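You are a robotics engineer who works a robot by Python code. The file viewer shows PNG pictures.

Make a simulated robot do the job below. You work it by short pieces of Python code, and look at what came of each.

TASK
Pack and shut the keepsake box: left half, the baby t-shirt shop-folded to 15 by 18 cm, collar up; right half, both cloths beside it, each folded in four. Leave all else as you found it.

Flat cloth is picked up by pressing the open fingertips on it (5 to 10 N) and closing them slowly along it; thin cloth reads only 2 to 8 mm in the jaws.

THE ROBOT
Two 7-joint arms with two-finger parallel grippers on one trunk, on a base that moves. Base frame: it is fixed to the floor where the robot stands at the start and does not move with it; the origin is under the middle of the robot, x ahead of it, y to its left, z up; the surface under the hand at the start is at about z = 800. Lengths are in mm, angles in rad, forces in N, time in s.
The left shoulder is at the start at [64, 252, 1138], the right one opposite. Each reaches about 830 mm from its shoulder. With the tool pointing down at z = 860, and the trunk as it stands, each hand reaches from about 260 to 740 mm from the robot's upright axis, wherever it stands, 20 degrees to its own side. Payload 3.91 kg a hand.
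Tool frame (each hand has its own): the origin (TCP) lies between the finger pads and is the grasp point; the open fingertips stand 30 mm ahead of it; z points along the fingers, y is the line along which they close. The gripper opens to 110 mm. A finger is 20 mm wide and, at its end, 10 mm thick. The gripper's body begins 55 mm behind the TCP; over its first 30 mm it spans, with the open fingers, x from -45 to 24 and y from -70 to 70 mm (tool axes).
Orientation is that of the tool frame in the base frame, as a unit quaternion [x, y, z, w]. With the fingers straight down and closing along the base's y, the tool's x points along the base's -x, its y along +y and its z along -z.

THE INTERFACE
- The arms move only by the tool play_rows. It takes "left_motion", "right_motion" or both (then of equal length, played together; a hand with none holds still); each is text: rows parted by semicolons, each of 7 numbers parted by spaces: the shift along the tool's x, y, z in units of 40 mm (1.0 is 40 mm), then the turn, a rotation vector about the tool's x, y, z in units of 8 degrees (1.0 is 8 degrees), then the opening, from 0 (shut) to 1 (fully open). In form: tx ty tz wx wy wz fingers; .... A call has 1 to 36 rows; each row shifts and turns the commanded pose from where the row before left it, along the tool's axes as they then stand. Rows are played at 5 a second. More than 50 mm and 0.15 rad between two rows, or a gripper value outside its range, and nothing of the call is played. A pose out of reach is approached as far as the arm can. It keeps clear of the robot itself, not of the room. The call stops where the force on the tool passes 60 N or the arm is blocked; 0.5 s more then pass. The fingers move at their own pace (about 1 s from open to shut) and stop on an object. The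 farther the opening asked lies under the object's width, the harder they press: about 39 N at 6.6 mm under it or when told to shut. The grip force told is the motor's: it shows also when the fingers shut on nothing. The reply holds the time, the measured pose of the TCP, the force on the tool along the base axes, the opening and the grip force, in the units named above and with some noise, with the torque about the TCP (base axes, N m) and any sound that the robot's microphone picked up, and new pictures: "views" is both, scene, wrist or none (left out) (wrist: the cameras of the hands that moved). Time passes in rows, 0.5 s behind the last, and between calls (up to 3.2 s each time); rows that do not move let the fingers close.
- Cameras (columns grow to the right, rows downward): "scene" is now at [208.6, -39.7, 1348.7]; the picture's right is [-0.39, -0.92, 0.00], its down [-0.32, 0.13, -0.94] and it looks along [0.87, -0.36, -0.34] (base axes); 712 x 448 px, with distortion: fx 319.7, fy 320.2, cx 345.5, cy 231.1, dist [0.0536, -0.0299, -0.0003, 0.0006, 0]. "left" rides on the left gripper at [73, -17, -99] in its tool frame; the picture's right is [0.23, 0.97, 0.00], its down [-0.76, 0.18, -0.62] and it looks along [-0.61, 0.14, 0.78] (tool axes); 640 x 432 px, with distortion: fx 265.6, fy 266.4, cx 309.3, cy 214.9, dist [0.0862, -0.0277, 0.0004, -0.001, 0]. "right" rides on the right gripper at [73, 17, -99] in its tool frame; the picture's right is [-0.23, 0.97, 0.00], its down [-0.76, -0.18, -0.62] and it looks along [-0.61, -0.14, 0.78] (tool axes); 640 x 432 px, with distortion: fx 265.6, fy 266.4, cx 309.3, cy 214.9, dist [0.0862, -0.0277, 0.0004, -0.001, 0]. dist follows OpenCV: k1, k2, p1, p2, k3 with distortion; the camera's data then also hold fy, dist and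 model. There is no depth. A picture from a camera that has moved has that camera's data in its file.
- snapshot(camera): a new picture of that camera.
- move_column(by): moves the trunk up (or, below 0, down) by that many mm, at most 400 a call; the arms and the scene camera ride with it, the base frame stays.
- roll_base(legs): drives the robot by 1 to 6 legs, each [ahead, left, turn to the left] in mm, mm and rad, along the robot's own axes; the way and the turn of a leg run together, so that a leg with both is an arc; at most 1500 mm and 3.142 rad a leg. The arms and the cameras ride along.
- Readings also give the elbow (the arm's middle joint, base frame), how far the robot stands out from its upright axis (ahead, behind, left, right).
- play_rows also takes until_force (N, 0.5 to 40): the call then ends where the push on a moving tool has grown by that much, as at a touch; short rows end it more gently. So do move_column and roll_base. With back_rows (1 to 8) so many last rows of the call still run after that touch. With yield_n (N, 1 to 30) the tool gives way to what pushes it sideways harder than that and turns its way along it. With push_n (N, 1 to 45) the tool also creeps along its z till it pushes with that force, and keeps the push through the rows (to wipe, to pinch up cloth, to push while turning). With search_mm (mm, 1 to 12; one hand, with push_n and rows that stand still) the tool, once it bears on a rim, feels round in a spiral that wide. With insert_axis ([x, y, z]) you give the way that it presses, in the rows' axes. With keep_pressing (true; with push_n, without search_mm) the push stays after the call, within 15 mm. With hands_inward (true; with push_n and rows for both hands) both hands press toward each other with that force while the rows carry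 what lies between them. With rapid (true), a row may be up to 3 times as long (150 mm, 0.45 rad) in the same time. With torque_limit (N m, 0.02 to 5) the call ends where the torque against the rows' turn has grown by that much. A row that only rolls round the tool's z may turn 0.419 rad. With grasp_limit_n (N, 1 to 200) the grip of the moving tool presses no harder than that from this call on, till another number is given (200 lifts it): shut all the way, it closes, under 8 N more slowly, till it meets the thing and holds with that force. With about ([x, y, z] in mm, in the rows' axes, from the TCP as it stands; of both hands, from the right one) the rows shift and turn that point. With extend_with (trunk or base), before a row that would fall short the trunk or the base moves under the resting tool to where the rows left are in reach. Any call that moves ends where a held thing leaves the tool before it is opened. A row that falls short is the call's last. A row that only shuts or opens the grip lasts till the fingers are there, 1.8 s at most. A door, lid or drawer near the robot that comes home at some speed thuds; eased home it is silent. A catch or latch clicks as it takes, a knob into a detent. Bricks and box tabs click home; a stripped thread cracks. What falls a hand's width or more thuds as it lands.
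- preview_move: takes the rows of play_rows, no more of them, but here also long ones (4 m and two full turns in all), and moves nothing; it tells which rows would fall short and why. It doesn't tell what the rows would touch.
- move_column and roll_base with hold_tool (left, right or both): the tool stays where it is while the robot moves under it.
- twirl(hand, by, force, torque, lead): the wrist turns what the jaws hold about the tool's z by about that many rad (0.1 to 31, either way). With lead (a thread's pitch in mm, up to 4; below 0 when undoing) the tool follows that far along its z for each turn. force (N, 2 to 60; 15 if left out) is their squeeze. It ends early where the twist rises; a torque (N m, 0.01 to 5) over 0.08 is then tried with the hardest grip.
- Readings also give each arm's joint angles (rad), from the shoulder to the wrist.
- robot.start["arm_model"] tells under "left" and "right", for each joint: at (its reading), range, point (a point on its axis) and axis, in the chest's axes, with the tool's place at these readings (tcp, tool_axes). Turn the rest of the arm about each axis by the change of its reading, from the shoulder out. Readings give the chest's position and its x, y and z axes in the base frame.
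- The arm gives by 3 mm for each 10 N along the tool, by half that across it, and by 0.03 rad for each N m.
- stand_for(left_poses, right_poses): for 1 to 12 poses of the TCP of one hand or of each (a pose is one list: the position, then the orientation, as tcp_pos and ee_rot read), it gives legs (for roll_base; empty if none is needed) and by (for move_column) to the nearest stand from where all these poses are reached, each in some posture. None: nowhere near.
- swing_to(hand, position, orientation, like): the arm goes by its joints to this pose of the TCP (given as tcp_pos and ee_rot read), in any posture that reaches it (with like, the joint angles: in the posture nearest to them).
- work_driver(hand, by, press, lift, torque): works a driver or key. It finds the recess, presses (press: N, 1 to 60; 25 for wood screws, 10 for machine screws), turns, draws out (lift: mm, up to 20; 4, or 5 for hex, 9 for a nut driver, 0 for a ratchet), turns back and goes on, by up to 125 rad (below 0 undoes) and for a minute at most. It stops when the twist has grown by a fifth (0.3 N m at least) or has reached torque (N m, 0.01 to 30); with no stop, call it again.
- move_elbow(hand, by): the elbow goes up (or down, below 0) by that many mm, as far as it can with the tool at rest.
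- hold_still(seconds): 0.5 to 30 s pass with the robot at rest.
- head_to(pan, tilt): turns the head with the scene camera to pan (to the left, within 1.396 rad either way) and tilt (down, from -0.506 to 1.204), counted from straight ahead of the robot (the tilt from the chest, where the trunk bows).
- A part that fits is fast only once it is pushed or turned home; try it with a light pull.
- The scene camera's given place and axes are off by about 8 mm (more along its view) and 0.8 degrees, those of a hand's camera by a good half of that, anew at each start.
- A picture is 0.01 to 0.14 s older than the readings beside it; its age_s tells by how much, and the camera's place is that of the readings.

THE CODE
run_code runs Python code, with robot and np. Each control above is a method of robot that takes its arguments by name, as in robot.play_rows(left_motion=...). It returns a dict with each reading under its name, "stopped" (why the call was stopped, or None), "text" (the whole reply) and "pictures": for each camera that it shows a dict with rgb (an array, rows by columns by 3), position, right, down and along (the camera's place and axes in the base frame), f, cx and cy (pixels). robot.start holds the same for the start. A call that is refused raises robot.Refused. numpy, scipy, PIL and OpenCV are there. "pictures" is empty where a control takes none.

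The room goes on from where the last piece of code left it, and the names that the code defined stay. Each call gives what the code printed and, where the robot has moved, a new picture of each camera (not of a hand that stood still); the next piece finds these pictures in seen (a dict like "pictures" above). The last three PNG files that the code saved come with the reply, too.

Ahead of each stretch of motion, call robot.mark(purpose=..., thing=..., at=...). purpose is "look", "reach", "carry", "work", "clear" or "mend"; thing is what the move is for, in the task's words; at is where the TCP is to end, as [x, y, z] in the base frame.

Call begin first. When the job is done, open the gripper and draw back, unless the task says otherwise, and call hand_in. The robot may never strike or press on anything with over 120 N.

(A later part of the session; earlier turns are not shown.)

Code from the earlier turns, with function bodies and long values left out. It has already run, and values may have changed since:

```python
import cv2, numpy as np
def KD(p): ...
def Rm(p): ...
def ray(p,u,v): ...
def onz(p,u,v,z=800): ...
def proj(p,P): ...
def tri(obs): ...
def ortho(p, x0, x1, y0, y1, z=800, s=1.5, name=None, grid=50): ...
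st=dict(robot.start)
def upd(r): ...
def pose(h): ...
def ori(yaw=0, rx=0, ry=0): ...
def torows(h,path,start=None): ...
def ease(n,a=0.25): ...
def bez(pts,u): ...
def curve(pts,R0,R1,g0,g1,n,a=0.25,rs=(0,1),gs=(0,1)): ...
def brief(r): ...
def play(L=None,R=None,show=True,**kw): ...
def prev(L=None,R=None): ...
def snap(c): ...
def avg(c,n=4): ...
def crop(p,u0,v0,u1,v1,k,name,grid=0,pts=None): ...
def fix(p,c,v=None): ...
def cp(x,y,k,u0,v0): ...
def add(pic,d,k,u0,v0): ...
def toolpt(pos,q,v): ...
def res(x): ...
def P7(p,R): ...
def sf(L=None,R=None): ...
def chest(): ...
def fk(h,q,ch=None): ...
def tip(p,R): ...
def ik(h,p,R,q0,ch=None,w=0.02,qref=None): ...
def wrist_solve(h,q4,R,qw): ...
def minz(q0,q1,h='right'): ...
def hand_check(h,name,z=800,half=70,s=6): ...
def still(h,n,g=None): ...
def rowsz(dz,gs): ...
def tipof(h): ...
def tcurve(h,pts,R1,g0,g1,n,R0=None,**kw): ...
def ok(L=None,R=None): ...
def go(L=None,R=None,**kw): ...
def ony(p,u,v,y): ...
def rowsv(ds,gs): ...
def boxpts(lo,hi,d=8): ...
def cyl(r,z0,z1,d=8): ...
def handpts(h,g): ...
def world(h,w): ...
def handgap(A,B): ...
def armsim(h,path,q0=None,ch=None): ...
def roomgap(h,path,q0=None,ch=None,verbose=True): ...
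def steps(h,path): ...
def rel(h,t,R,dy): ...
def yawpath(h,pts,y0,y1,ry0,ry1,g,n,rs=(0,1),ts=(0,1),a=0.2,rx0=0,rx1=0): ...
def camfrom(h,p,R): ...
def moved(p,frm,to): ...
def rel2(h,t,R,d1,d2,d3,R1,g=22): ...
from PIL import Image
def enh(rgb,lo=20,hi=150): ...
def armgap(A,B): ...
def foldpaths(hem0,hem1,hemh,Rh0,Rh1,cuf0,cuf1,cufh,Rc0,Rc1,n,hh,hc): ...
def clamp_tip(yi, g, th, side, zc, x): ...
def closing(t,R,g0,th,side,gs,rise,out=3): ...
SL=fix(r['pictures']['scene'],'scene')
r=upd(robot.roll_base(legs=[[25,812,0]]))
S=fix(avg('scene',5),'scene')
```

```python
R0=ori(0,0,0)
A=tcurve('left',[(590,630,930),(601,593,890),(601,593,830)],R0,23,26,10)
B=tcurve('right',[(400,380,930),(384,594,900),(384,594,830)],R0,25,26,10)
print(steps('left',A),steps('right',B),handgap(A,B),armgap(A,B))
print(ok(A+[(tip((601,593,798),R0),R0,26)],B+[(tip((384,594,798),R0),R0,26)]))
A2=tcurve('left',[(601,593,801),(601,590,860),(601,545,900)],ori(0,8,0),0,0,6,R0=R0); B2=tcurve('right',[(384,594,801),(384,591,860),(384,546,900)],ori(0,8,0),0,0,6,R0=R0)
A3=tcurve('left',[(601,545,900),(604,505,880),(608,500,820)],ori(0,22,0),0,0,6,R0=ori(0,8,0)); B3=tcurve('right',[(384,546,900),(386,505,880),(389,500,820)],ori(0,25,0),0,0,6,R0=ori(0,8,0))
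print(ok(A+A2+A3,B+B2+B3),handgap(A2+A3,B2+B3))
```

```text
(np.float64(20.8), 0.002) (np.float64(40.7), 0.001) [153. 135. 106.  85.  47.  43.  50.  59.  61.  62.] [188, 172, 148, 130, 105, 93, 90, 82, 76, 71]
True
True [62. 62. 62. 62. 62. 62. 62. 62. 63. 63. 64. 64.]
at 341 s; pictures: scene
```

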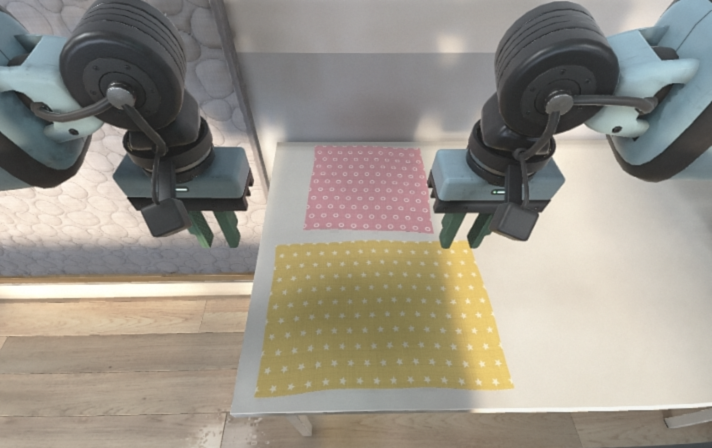

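```python
robot.mark(purpose='reach',thing='yellow cloth (left corners)',at=[601,593,831])
r=go(A,B)
pL=hand_check('left','l.png',z=800.5,half=50,s=6); pR=hand_check('right','r.png',z=800.5,half=50,s=6)
```

```text
stopped: None
left pos [601.0, 592.5, 860.4] z [-0.0, 0.0, -1.0] y [-0.0, 1.0, 0.0] F [0.2, 0.1, -0.2] gap 25.9 grip 0.1 elb [457.9, 864.0, 1067.1] q [1.819, 0.44, -1.518, 1.614, -1.773, 1.541, -1.96]
right pos [384.2, 593.8, 859.4] z [0.0, -0.0, -1.0] y [0.0, 1.0, 0.0] F [-0.2, -0.1, 0.2] gap 25.1 grip 0.0 elb [475.1, 304.0, 1102.2] q [1.96, -0.086, -1.77, 1.874, -1.709, 1.414, -1.168]
left joints allow a turn about the tool's z of: [1.047, -5.061] | right joints allow a turn about the tool's z of: [4.363, -1.745] | robot x, y, heading: [82.9, 500.8, -0.003] | chest position: [130.7, 500.2, 1143.9] | stops so far: 1
at 343 s; pictures: scene, right, left, l.png, r.png
```

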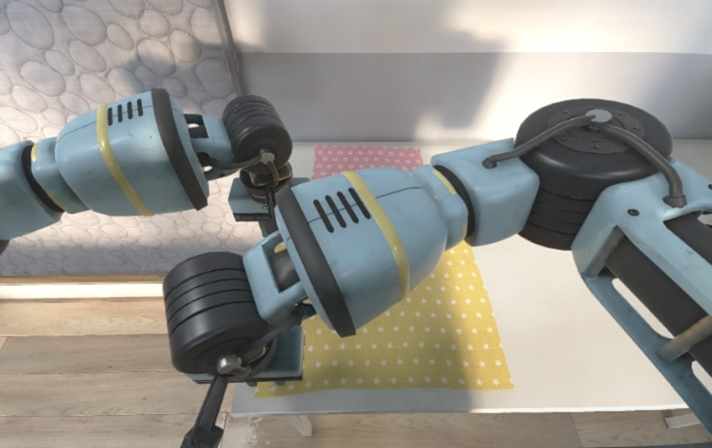

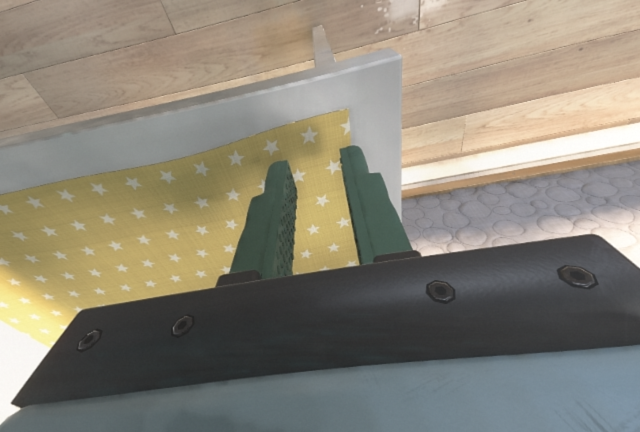

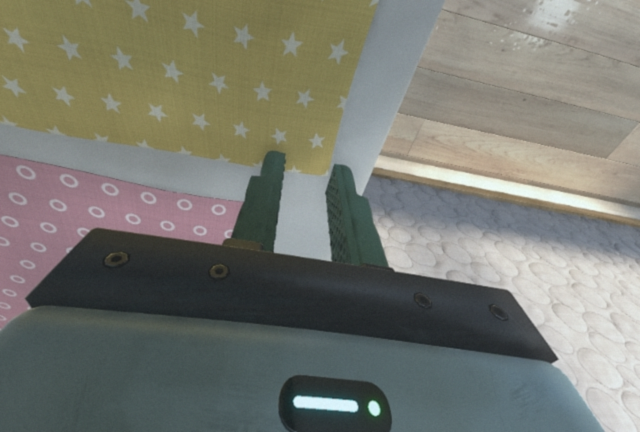

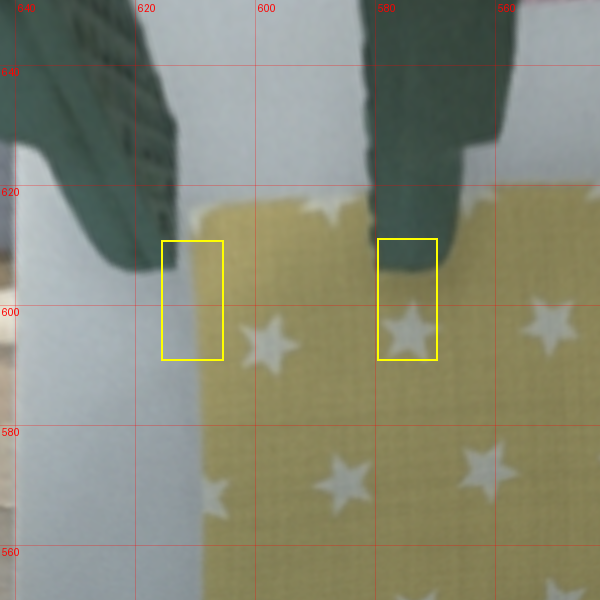

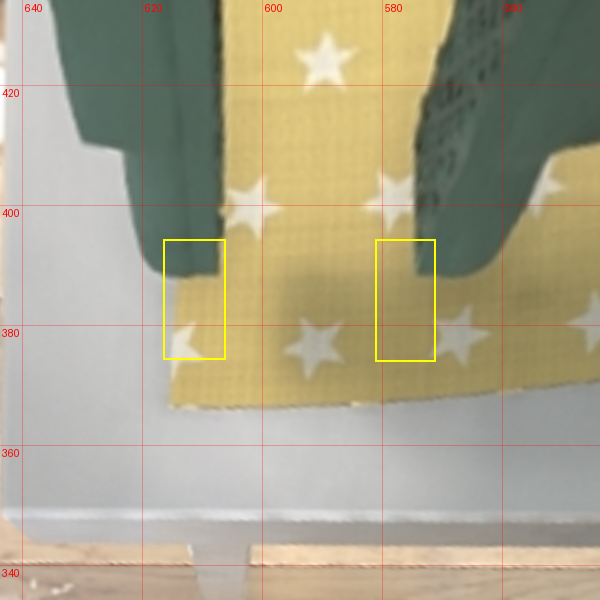

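```python
def pinch(PL,PR,Ra,Rb,g,gs,n=3,f=7):
    A=tcurve('left',[np.array(PL)-7*Ra.apply([0,0,1])],Ra,g,g,n); B=tcurve('right',[np.array(PR)-7*Rb.apply([0,0,1])],Rb,g,g,n)
    go(A,B,show=False)
    m=rowsz([3,2],[g]*4); upd(robot.play_rows(left_motion=m,right_motion=m,push_n=f)); print(tipof('left')[0].round(1),st['left_ft_force'],tipof('right')[0].round(1),st['right_ft_force'])
    m=rowsz([],gs); r=upd(robot.play_rows(left_motion=m,right_motion=m,push_n=f))
    for h in ('left','right'): print(h,tipof(h)[0].round(1),'gap',st[h+'_finger_gap'],'grip',st[h+'_grasp_force'],'F',st[h+'_ft_force'])
    return r
r=pinch((601,589.5,800),(383,594,800),R0,R0,26,[22,18,14,10,7,0,0])
S=fix(avg('scene',4),'scene'); ortho(S,330,700,200,680,z=801,s=1.8,name='o.png')
```

```text
[601.3 589.6 801.3] [-0.9, 1.9, 8.6] [383.4 594.3 799.8] [0.7, -2.1, 11.6]
left [601.  589.4 801.4] gap 1.9 grip 39.1 F [-0.9, -0.4, 7.8]
right [383.7 594.8 799.9] gap 1.4 grip 24.7 F [0.9, -0.9, 6.7]
at 348 s; pictures: scene, right, left, o.png
```

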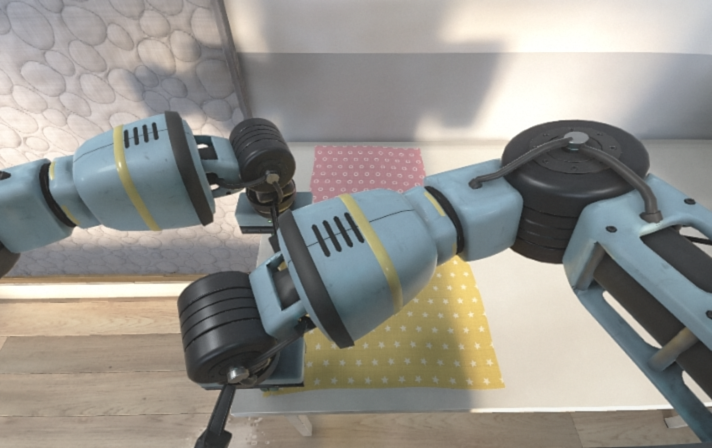

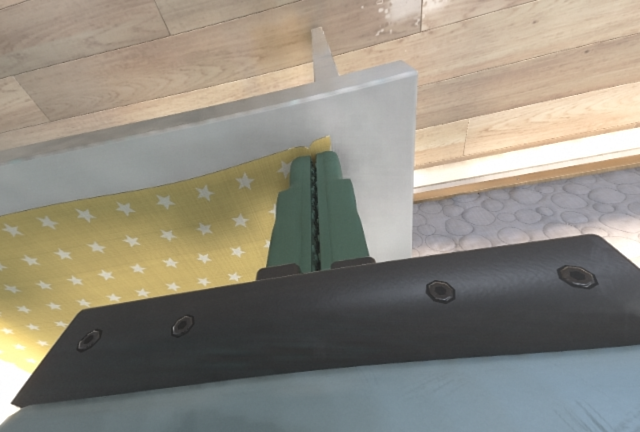

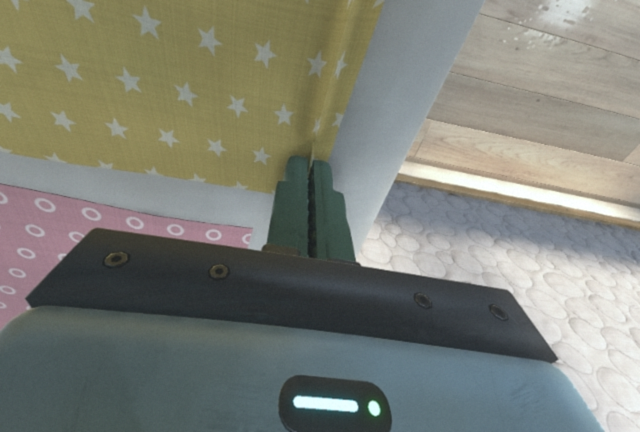

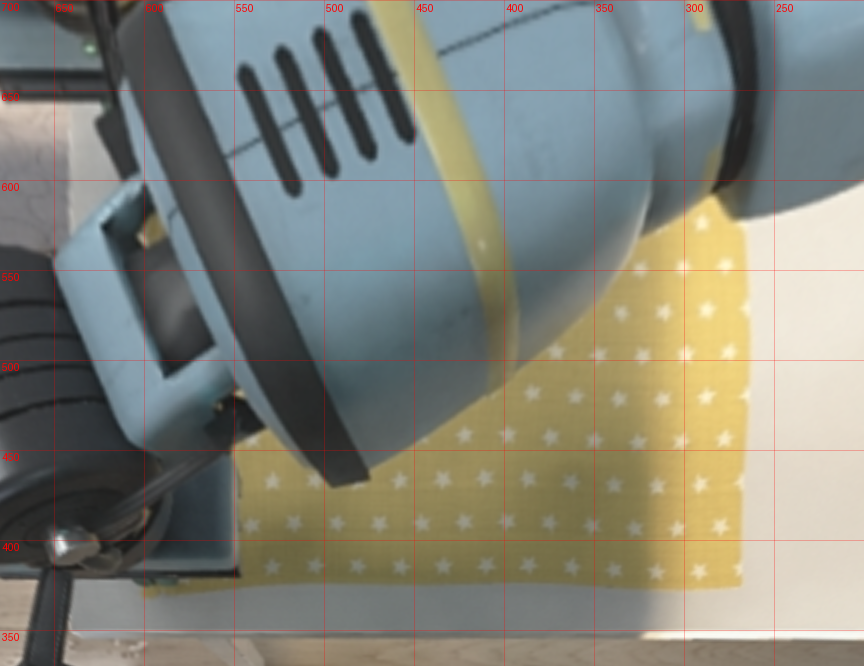

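```python
tl,Ra=tipof('left'); tr,Rb=tipof('right')
A=tcurve('left',[(601,587,865),(603,535,915)],ori(0,8,0),0,0,7); B=tcurve('right',[(384,592,865),(386,538,915)],ori(0,8,0),0,0,7)
robot.mark(purpose='work',thing='yellow cloth (first fold)',at=[608,290,848])
r=go(A,B,show=False)
print(st['left_finger_gap'],st['right_finger_gap'],st['right_grasp_force'])
pR=snap('right'); pL=snap('left')
def yellow_frac(p,box):
    im=p['rgb'][box[1]:box[3],box[0]:box[2]].astype(int); return float(((im[...,0]-im[...,2])>35).mean())
fr=yellow_frac(pR,(270,135,310,155)); fl=yellow_frac(pL,(280,135,320,153)); print(fr,fl)
Image.fromarray(np.hstack([pL['rgb'],pR['rgb']])).save('lr.png')
```

```text
1.9 1.4 24.5
0.0 0.9263888888888889
at 350 s; pictures: scene, right, left, lr.png
```

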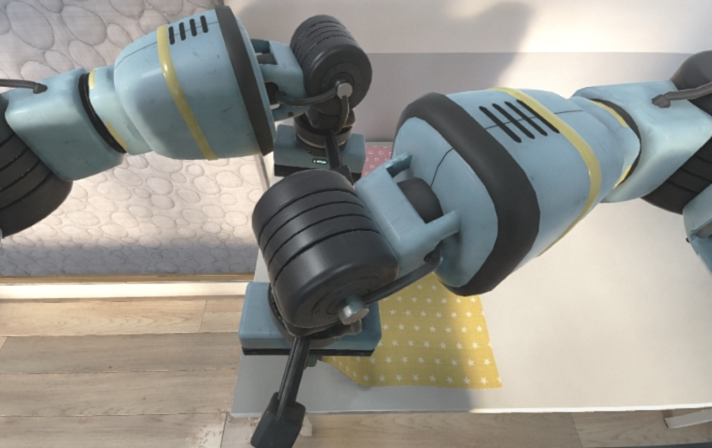

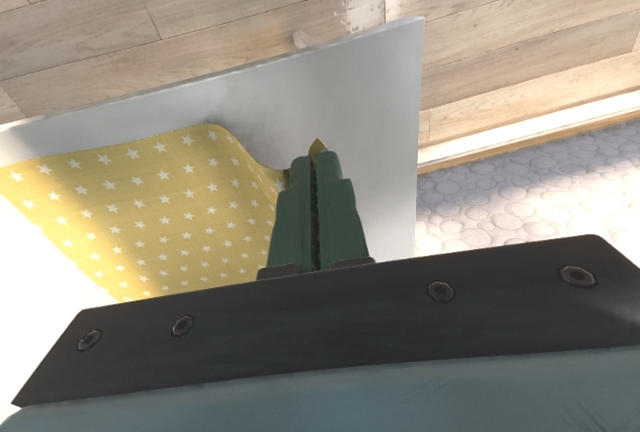

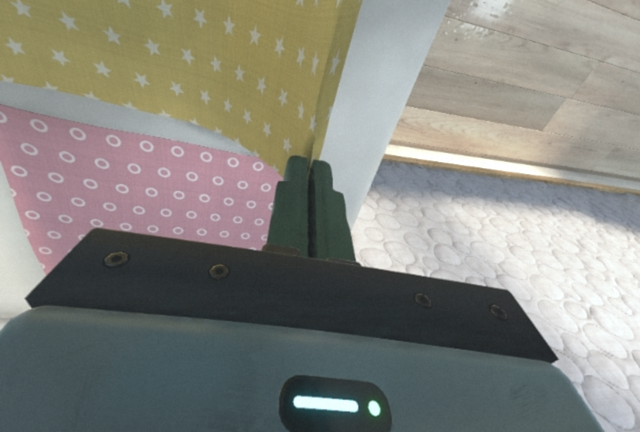

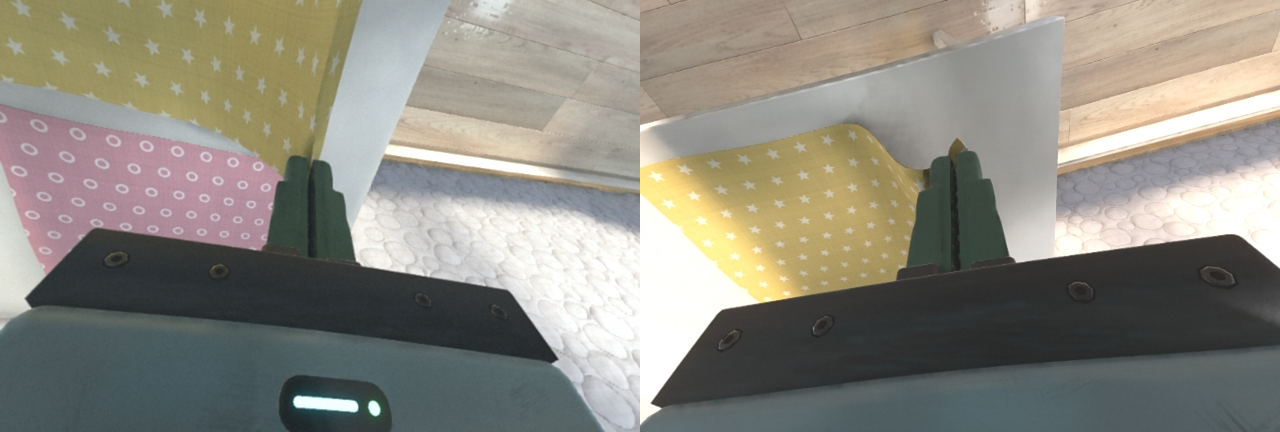

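```python
pR=fix(avg('right',4),'right'); crop(pR,180,90,380,250,5,'r.png',grid=20)
S=fix(avg('scene',4),'scene'); crop(S,260,320,420,410,6,'s.png',grid=20)
print(tipof('right')[0],proj(pR,np.array([[368,540,915],[368,540,880],[368,530,840],[374,500,801.]])))
```

```text
[386.22 537.75 912.66] [[314.07 137.66]
 [305.64 114.91]
 [285.02 101.05]
 [249.24 105.85]]
at 350 s; pictures: r.png, s.png
```

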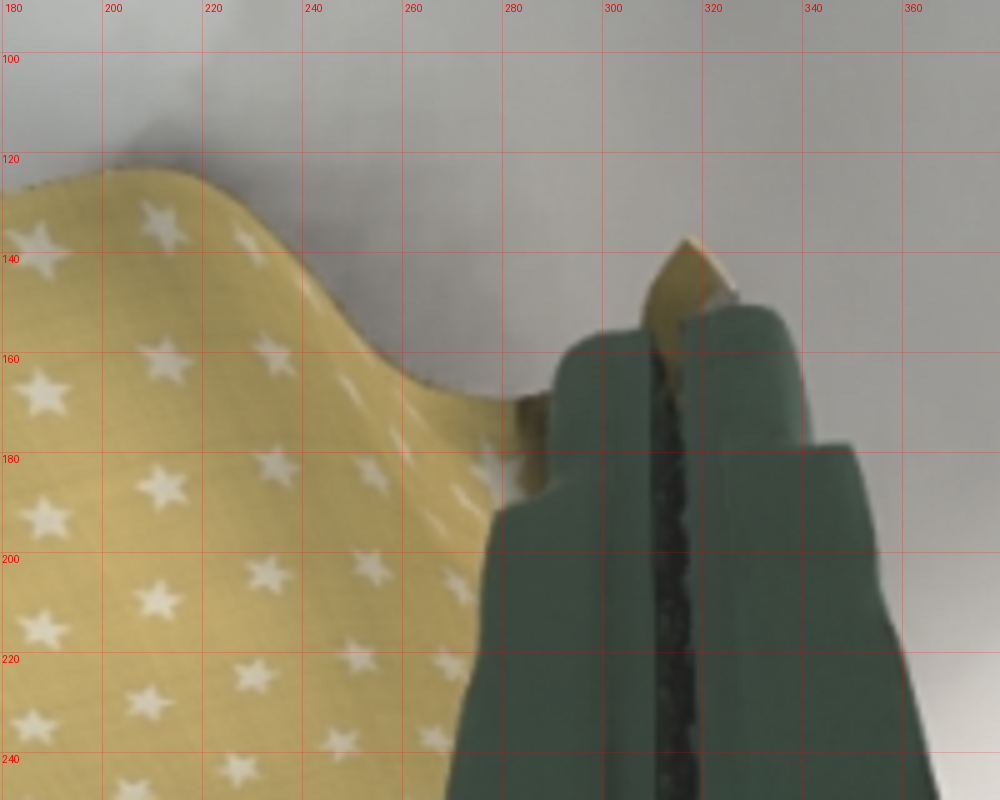

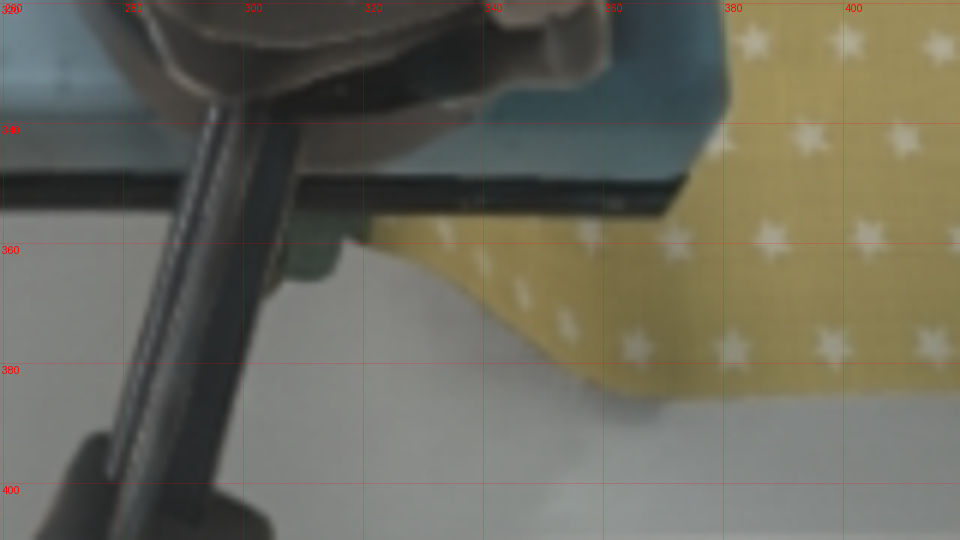

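```python
r=upd(robot.roll_base(legs=[[0,-195,0]])); brief(r)
pL=fix(avg('left',3),'left'); pR=fix(avg('right',3),'right'); S=fix(avg('scene',3),'scene')
ortho(pR,330,520,220,480,z=801,s=3,name='r.png',grid=20); ortho(pL,520,700,220,480,z=801,s=3,name='l.png',grid=20)
```

```text
stopped: None
left pos [602.3, 338.2, 940.6] z [0.0, 0.14, -0.99] y [0.0, 0.99, 0.14] F [-0.3, 0.7, 0.0] gap 1.9 grip 38.5 elb [481.1, 595.0, 1114.9] q [1.974, 0.201, -1.497, 1.459, -1.688, 1.761, -1.883]
right pos [385.4, 341.6, 942.4] z [-0.01, 0.13, -0.99] y [0.0, 0.99, 0.13] F [0.6, -0.1, 0.0] gap 1.4 grip 25.0 elb [478.2, 22.2, 1139.0] q [2.056, 0.185, -1.595, 2.162, -1.618, 1.419, -1.166]
robot x, y, heading: [84.9, 309.7, -0.007] | chest position: [129.6, 308.0, 1143.9] | stops so far: 1
at 353 s; pictures: scene, right, left, r.png, l.png
```

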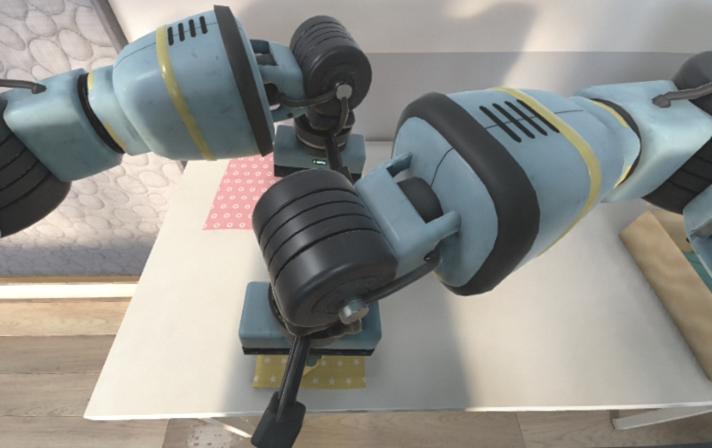

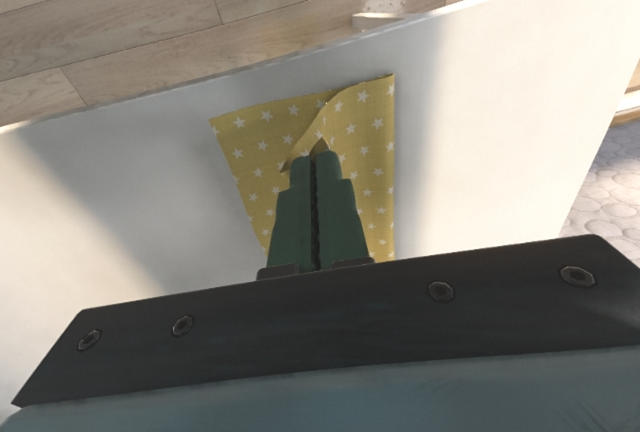

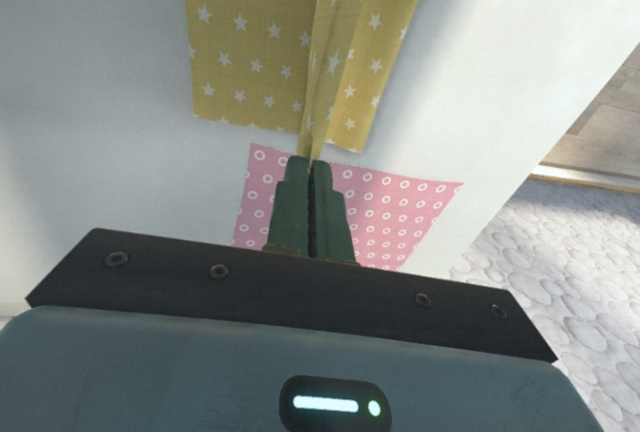

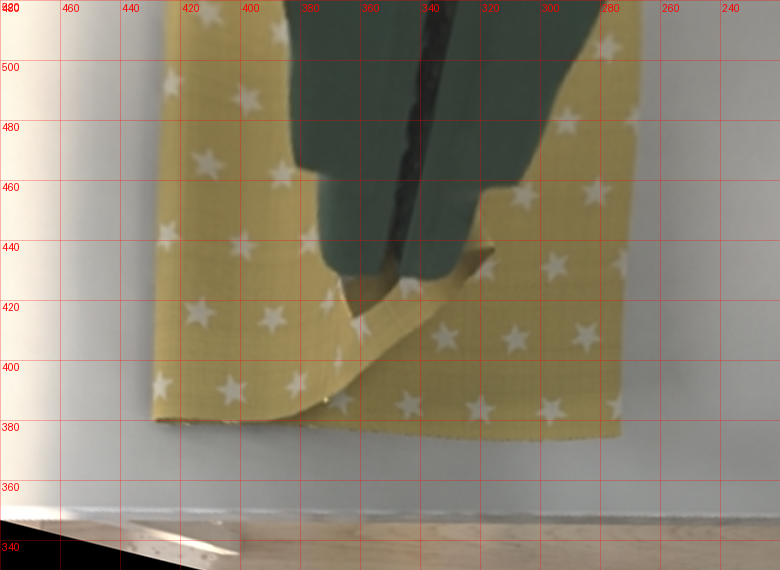

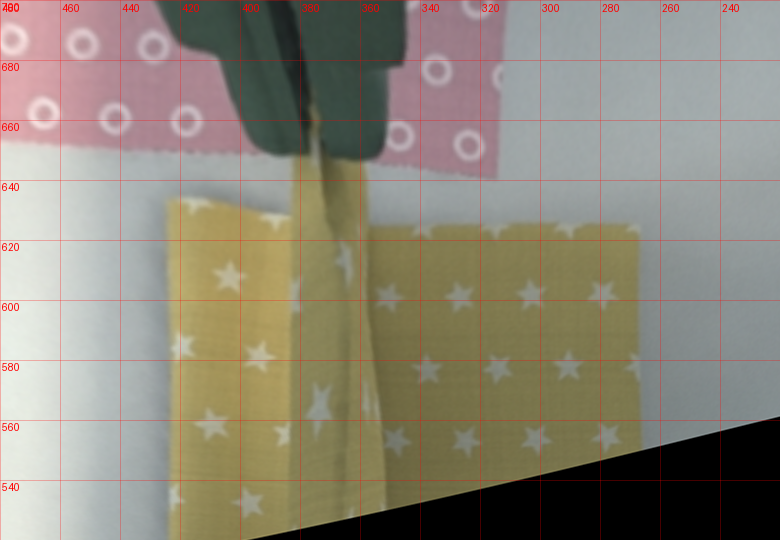

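```python
tl,Ra=tipof('left'); tr,Rb=tipof('right')
R1=ori(0,4,0)
A=tcurve('left',[(604,385,945),(605,428,955)],R1,0,0,5); B=tcurve('right',[(386,385,945),(386,428,958)],R1,0,0,5)
A2=tcurve('left',[(605,428,955),(605,425,925),(607,350,868),(609,299,820)],ori(0,22,0),0,0,11,R0=R1)
B2=tcurve('right',[(386,428,958),(386,425,928),(387,350,872),(389,294,820)],ori(0,26,0),0,0,11,R0=R1)
robot.mark(purpose='work',thing='yellow cloth (first fold)',at=A2[-1][0].tolist())
r=go(A+A2,B+B2)
pL=fix(avg('left',3),'left'); pR=fix(avg('right',3),'right'); S=fix(avg('scene',3),'scene')
ortho(pR,330,520,220,480,z=803,s=3,name='r.png',grid=20); ortho(pL,500,700,220,480,z=803,s=3,name='l.png',grid=20); ortho(S,330,700,220,480,z=803,s=2.5,name='o.png',grid=20)
```

```text
stopped: None
left pos [608.8, 288.5, 848.5] z [0.0, 0.37, -0.93] y [-0.0, 0.93, 0.37] F [-0.7, 1.9, 0.6] gap 1.9 grip 39.0 elb [471.9, 488.0, 1083.0] q [1.901, -0.126, -1.724, 1.054, -1.768, 1.742, -1.937]
right pos [388.5, 281.7, 847.0] z [0.0, 0.43, -0.9] y [0.0, 0.9, 0.43] F [1.1, 0.0, -0.1] gap 1.4 grip 24.8 elb [427.9, -104.1, 1057.9] q [1.805, 0.585, -1.778, 2.347, -2.066, 1.038, -1.311]
left joints allow a turn about the tool's z of: [1.047, -5.061] | right joints allow a turn about the tool's z of: [5.061, -2.967] | robot x, y, heading: [85.0, 307.0, -0.006] | chest position: [129.9, 309.3, 1142.8] | stops so far: 1
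at 356 s; pictures: scene, right, left, r.png, l.png, o.png
```

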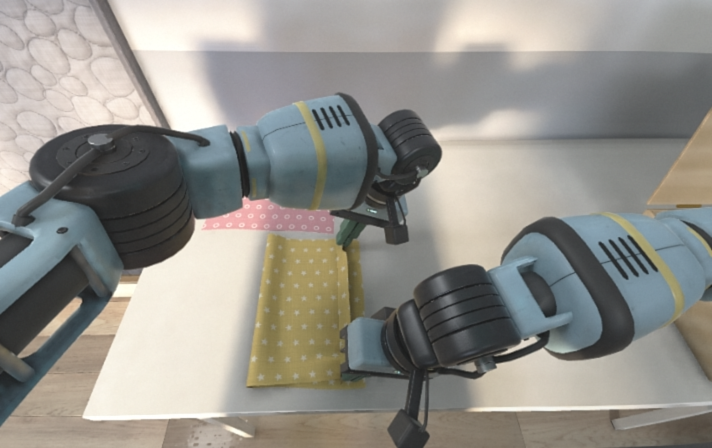

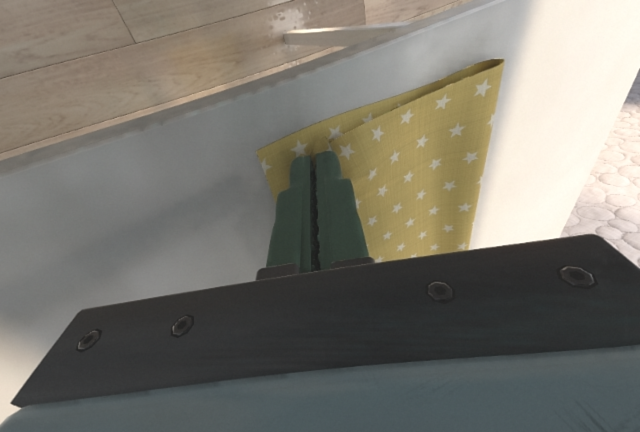

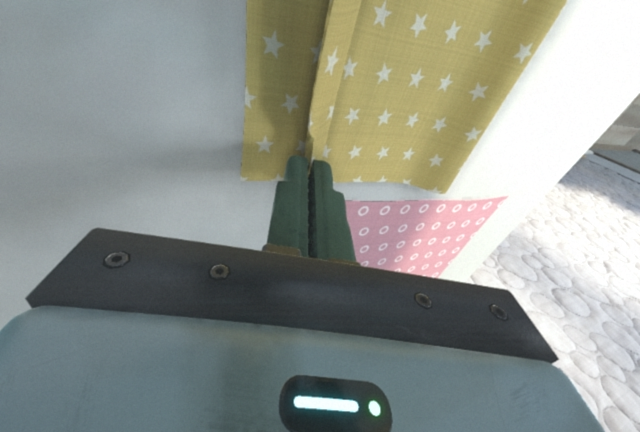

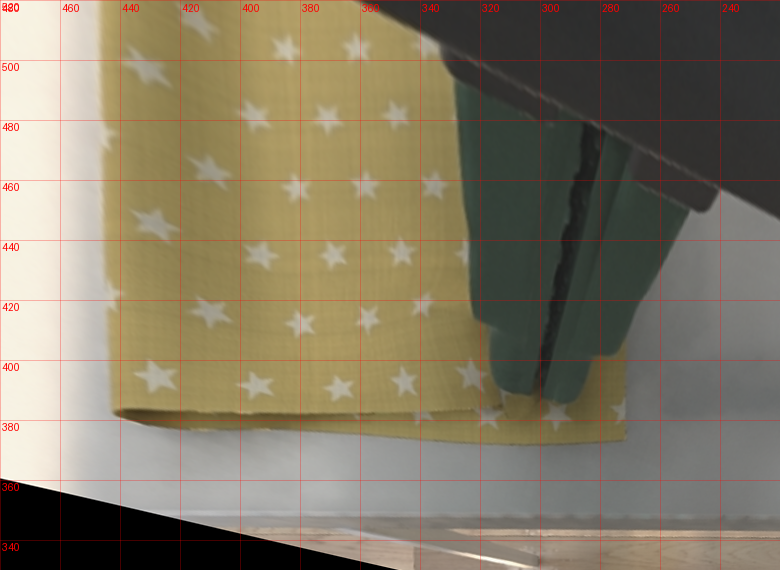

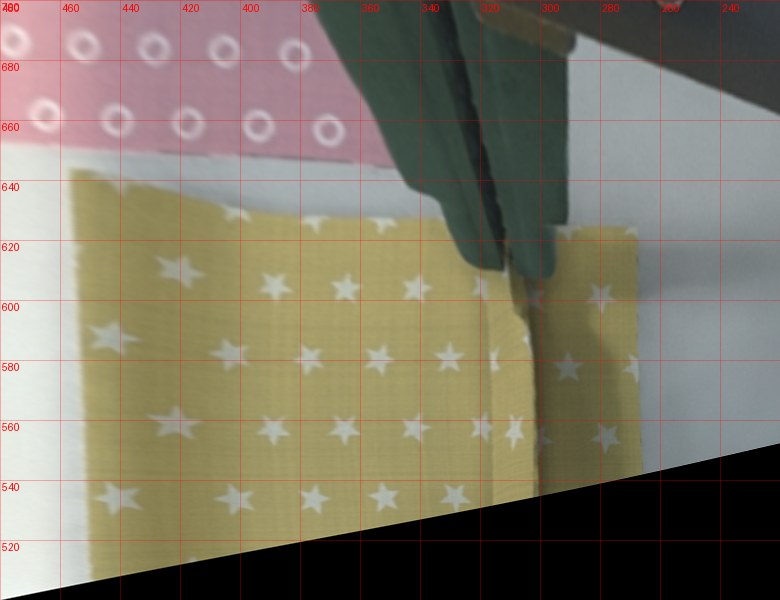

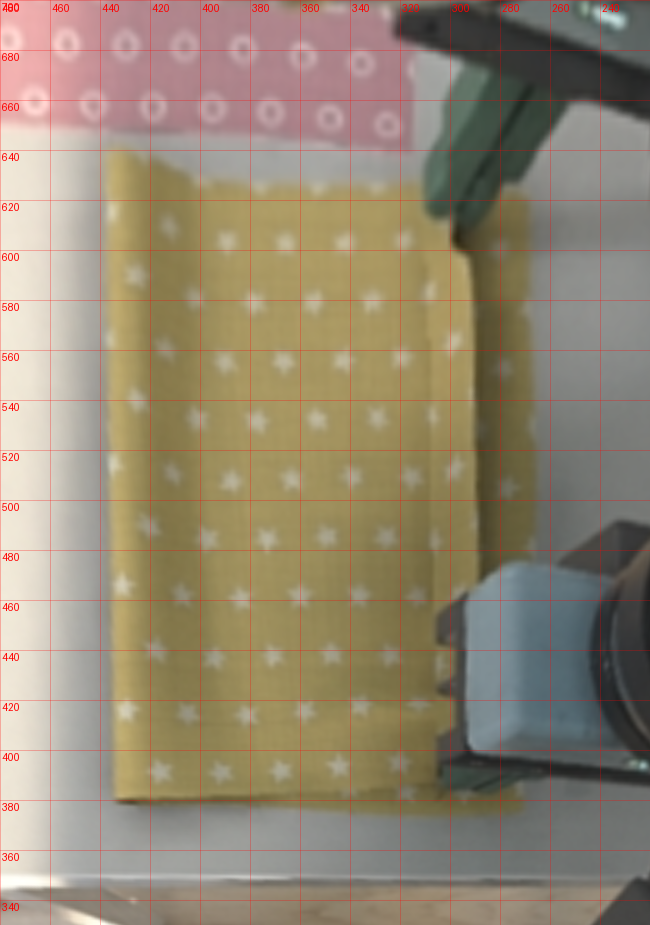

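```python
tl,Ra=tipof('left'); tr,Rb=tipof('right'); print(tl,tr)
PL=np.array([607,300,815.]); PR=np.array([386,296,815.])
H=[(tip(PL,Ra),Ra,0)]; C=[(tip(PR,Rb),Rb,0)]
H+=[(H[-1][0],Ra,g) for g in (12,20)]; C+=[(C[-1][0],Rb,g) for g in (12,20)]
H+=tcurve('left',[PL,(607,275,816),(607,258,822),(607,262,850)],ori(0,16,0),20,20,5,R0=Ra); C+=tcurve('right',[PR,(386,271,816),(386,254,822),(386,252,850)],ori(0,22,0),20,20,5,R0=Rb)
H2=yawpath('left',((607,262,850),(607,330,900),(560,500,900),(400,480,890),(396,421,845)),0,90,0,0,26,18,rs=(0.05,0.95),ts=(0,0.7),rx0=16,rx1=-14)
C2=yawpath('right',((386,252,850),(386,235,885),(392,235,885),(396,283,845)),0,-90,0,0,26,18,rs=(0.05,0.95),ts=(0,1),rx0=22,rx1=14)
A=H+H2;B=C+C2
print(steps('left',A),steps('right',B),handgap(A,B),armgap(A,B),ok(A,B))
```

```text
[608.92 299.74 820.69] [388.57 294.74 819.98]
(np.float64(25.1), 0.124) (np.float64(15.4), 0.114) [65. 65. 65. 65. 66. 66. 66. 66. 66. 64. 57. 49. 52. 61. 74. 86. 90. 96. 91. 78. 62. 49. 34. 17.  4.  1.] [81, 81, 81, 81, 81, 82, 84, 85, 91, 93, 97, 103, 111, 120, 127, 131, 135, 140, 143, 144, 136, 124, 109, 96, 85, 79] True
at 356 s; pictures: scene
```

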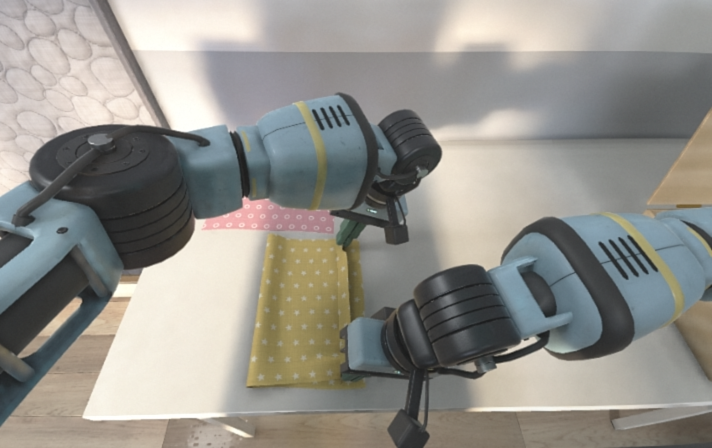

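```python
robot.mark(purpose='clear',thing='yellow cloth',at=H[-1][0].tolist())
r=go(H,C,show=False)
pL=fix(avg('left',3),'left'); pR=fix(avg('right',3),'right'); S=fix(avg('scene',3),'scene')
ortho(pR,330,520,220,480,z=803,s=3,name='r.png',grid=20); ortho(pL,500,700,220,480,z=803,s=3,name='l.png',grid=20); ortho(S,330,700,220,480,z=803,s=2.5,name='o.png',grid=20)
```

```text
at 359 s; pictures: scene, right, left, r.png, l.png, o.png
```

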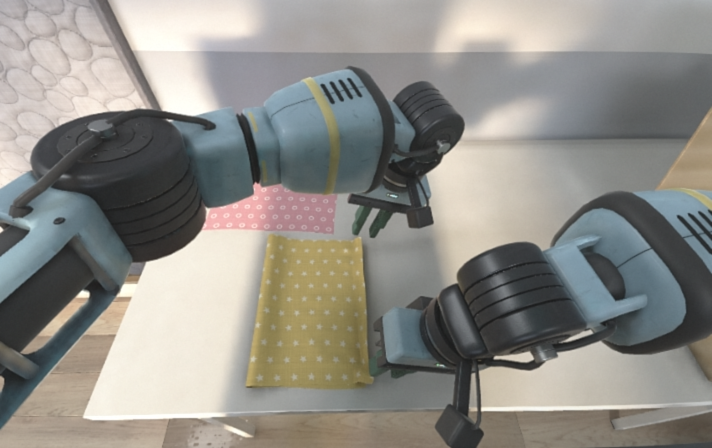

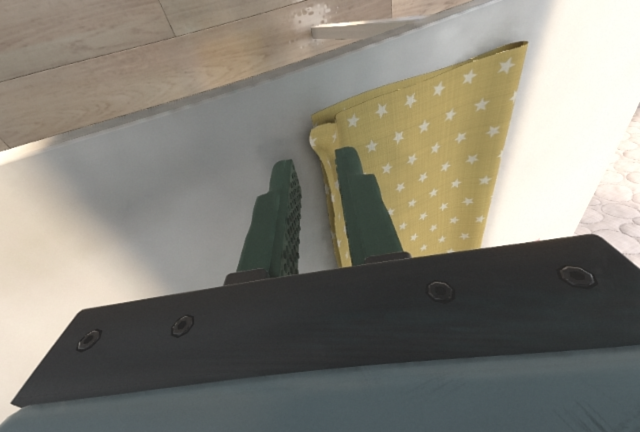

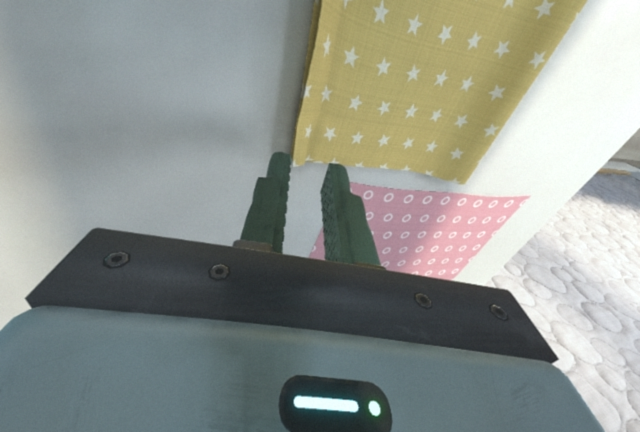

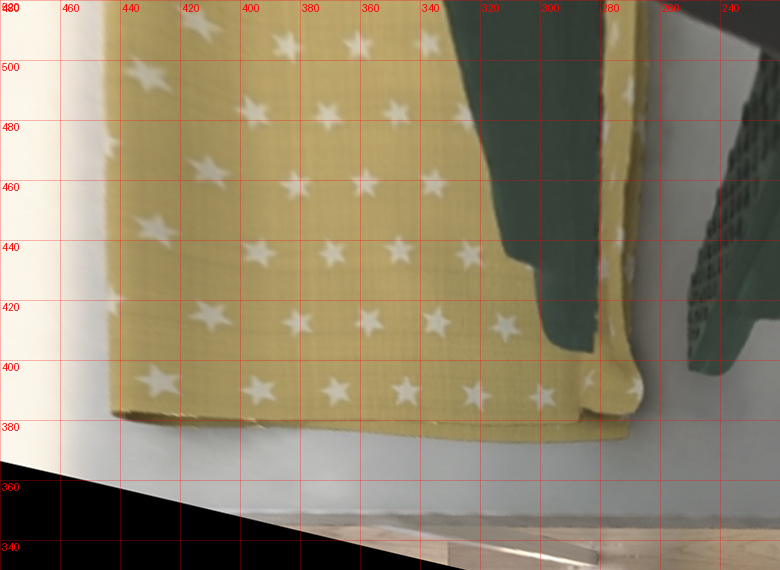

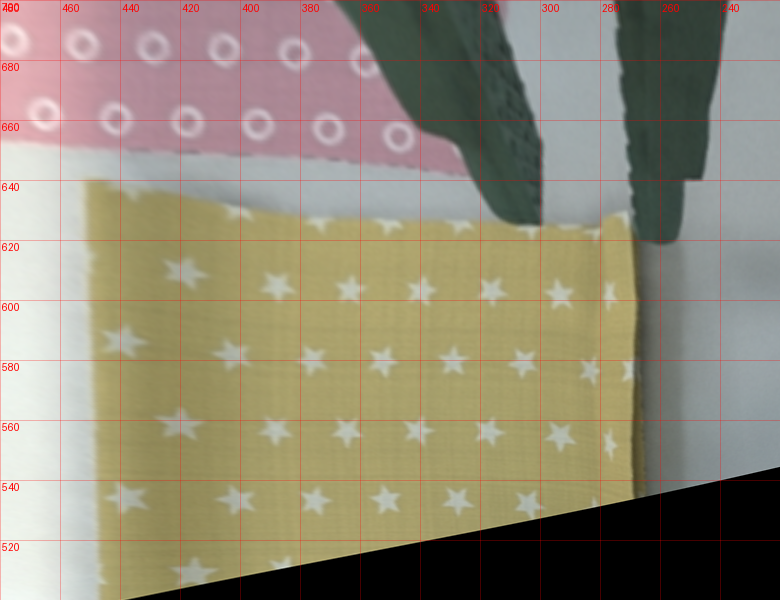

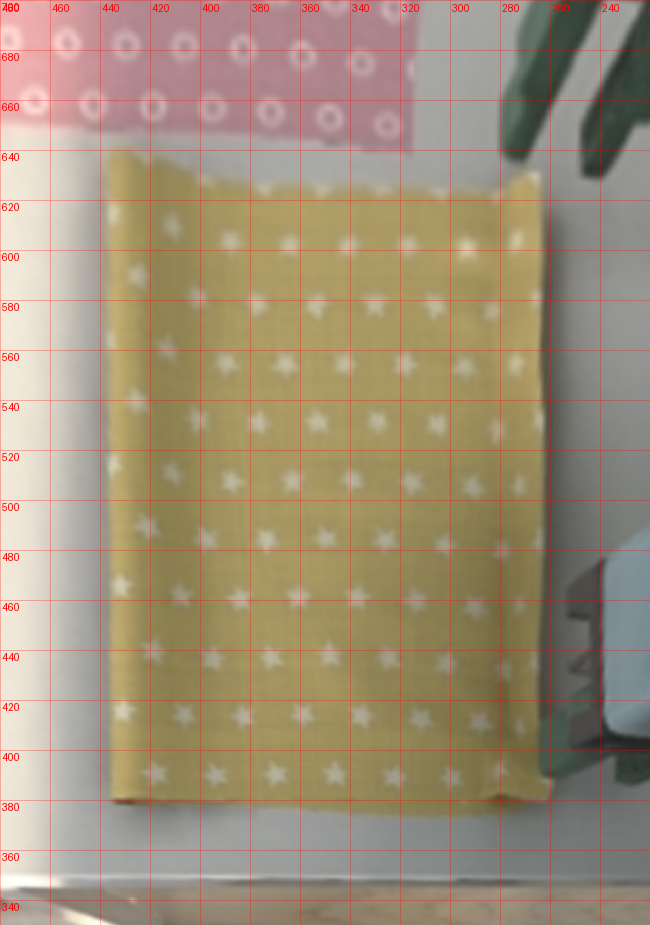

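```python
tl,Ra=tipof('left'); tr,Rb=tipof('right')
H2=yawpath('left',(tl,(607,330,900),(560,505,900),(402,485,890),(399,427,842)),0,90,0,0,27,18,rs=(0.05,0.95),ts=(0,0.7),rx0=16,rx1=-16)
C2=yawpath('right',(tr,(386,235,885),(392,240,885),(398,288,842)),0,-90,0,0,27,18,rs=(0.05,0.95),ts=(0,1),rx0=22,rx1=15)
print(steps('left',H2),steps('right',C2),handgap(H2,C2))
robot.mark(purpose='reach',thing='yellow cloth (near corners)',at=[399,430,832])
r=go(H2,C2)
pL=hand_check('left','l.png',z=803,half=50,s=6); pR=hand_check('right','r.png',z=802,half=50,s=6)
```

```text
(np.float64(25.3), 0.125) (np.float64(5.7), 0.114) [ 66.  64.  56.  50.  54.  63.  75.  89.  93. 101.  96.  85.  70.  58.  43.  26.  11.   2.]
stopped: None
left pos [398.5, 434.7, 869.2] z [0.0, -0.28, -0.96] y [-1.0, 0.0, 0.0] F [-0.4, -1.1, -0.7] gap 26.7 grip 0.1 elb [367.9, 793.8, 1037.9] q [1.6, 0.867, -1.447, 2.454, -1.913, 1.367, -0.009]
right pos [398.0, 281.1, 871.2] z [0.01, 0.26, -0.97] y [1.0, -0.0, 0.01] F [-0.2, -0.1, 0.1] gap 27.3 grip 0.2 elb [443.1, -72.8, 1056.8] q [1.789, 0.485, -1.628, 2.302, -1.922, 1.337, 0.251]
left joints allow a turn about the tool's z of: [3.142, -3.316] | right joints allow a turn about the tool's z of: [3.142, -4.014] | robot x, y, heading: [85.0, 307.0, -0.006] | chest position: [129.4, 309.8, 1144.6] | stops so far: 1
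at 363 s; pictures: scene, right, left, l.png, r.png
```

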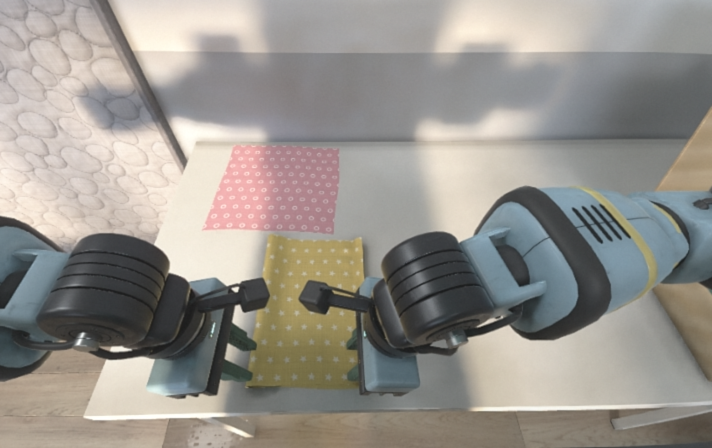

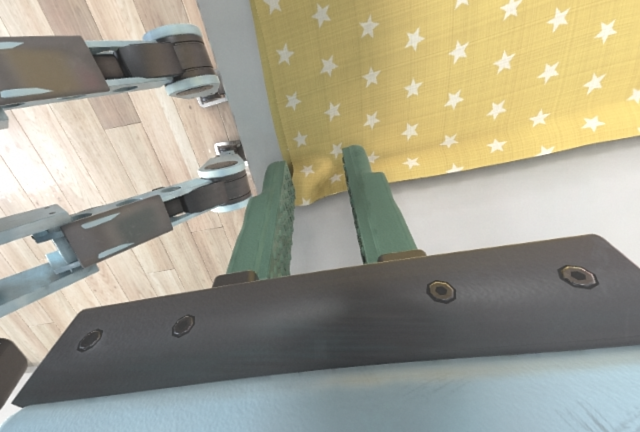

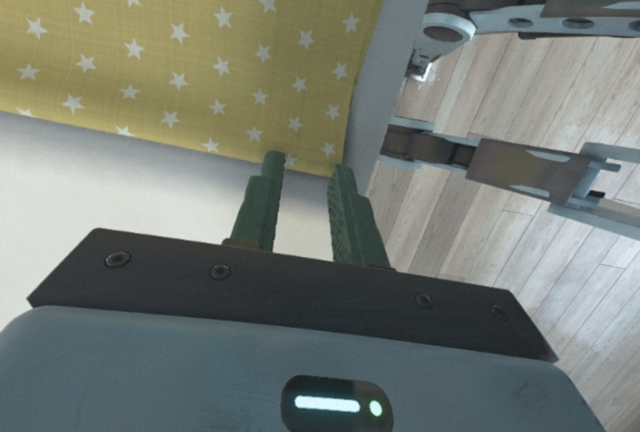

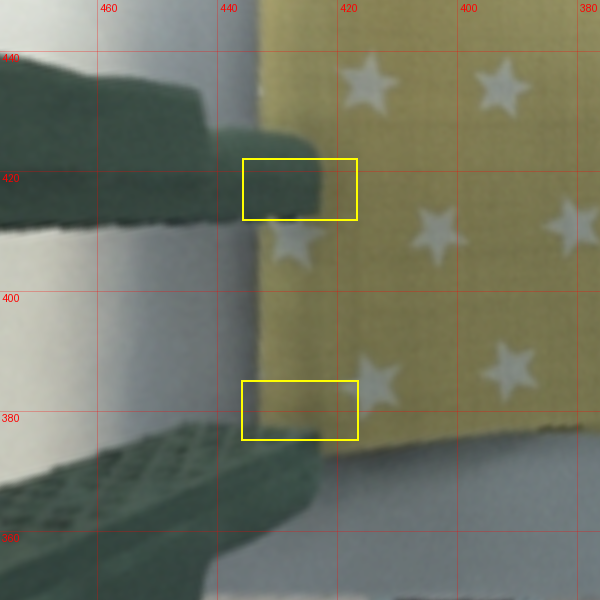

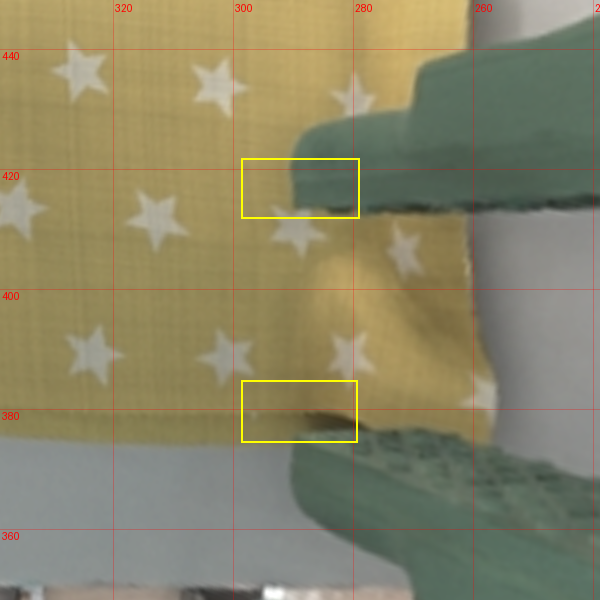

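```python
Ra,Rb=ori(90,-15,0),ori(-90,14,0)
r=pinch((398,422,804),(401,287,803),Ra,Rb,29,[25,21,17,13,9,0,0],n=4)
S=fix(avg('scene',4),'scene'); ortho(S,330,700,220,480,z=803,s=2.5,name='o.png',grid=20)
```

```text
[398.1 421.1 803.8] [-0.5, 0.3, 7.6] [401.  287.2 802.3] [-0.4, -2.0, 9.4]
left [398.3 420.6 803.8] gap 3.0 grip 31.7 F [-0.6, -1.8, 6.8]
right [401.3 287.7 802.5] gap 2.4 grip 16.8 F [-0.2, -0.4, 7.7]
at 373 s; pictures: scene, right, left, o.png
```

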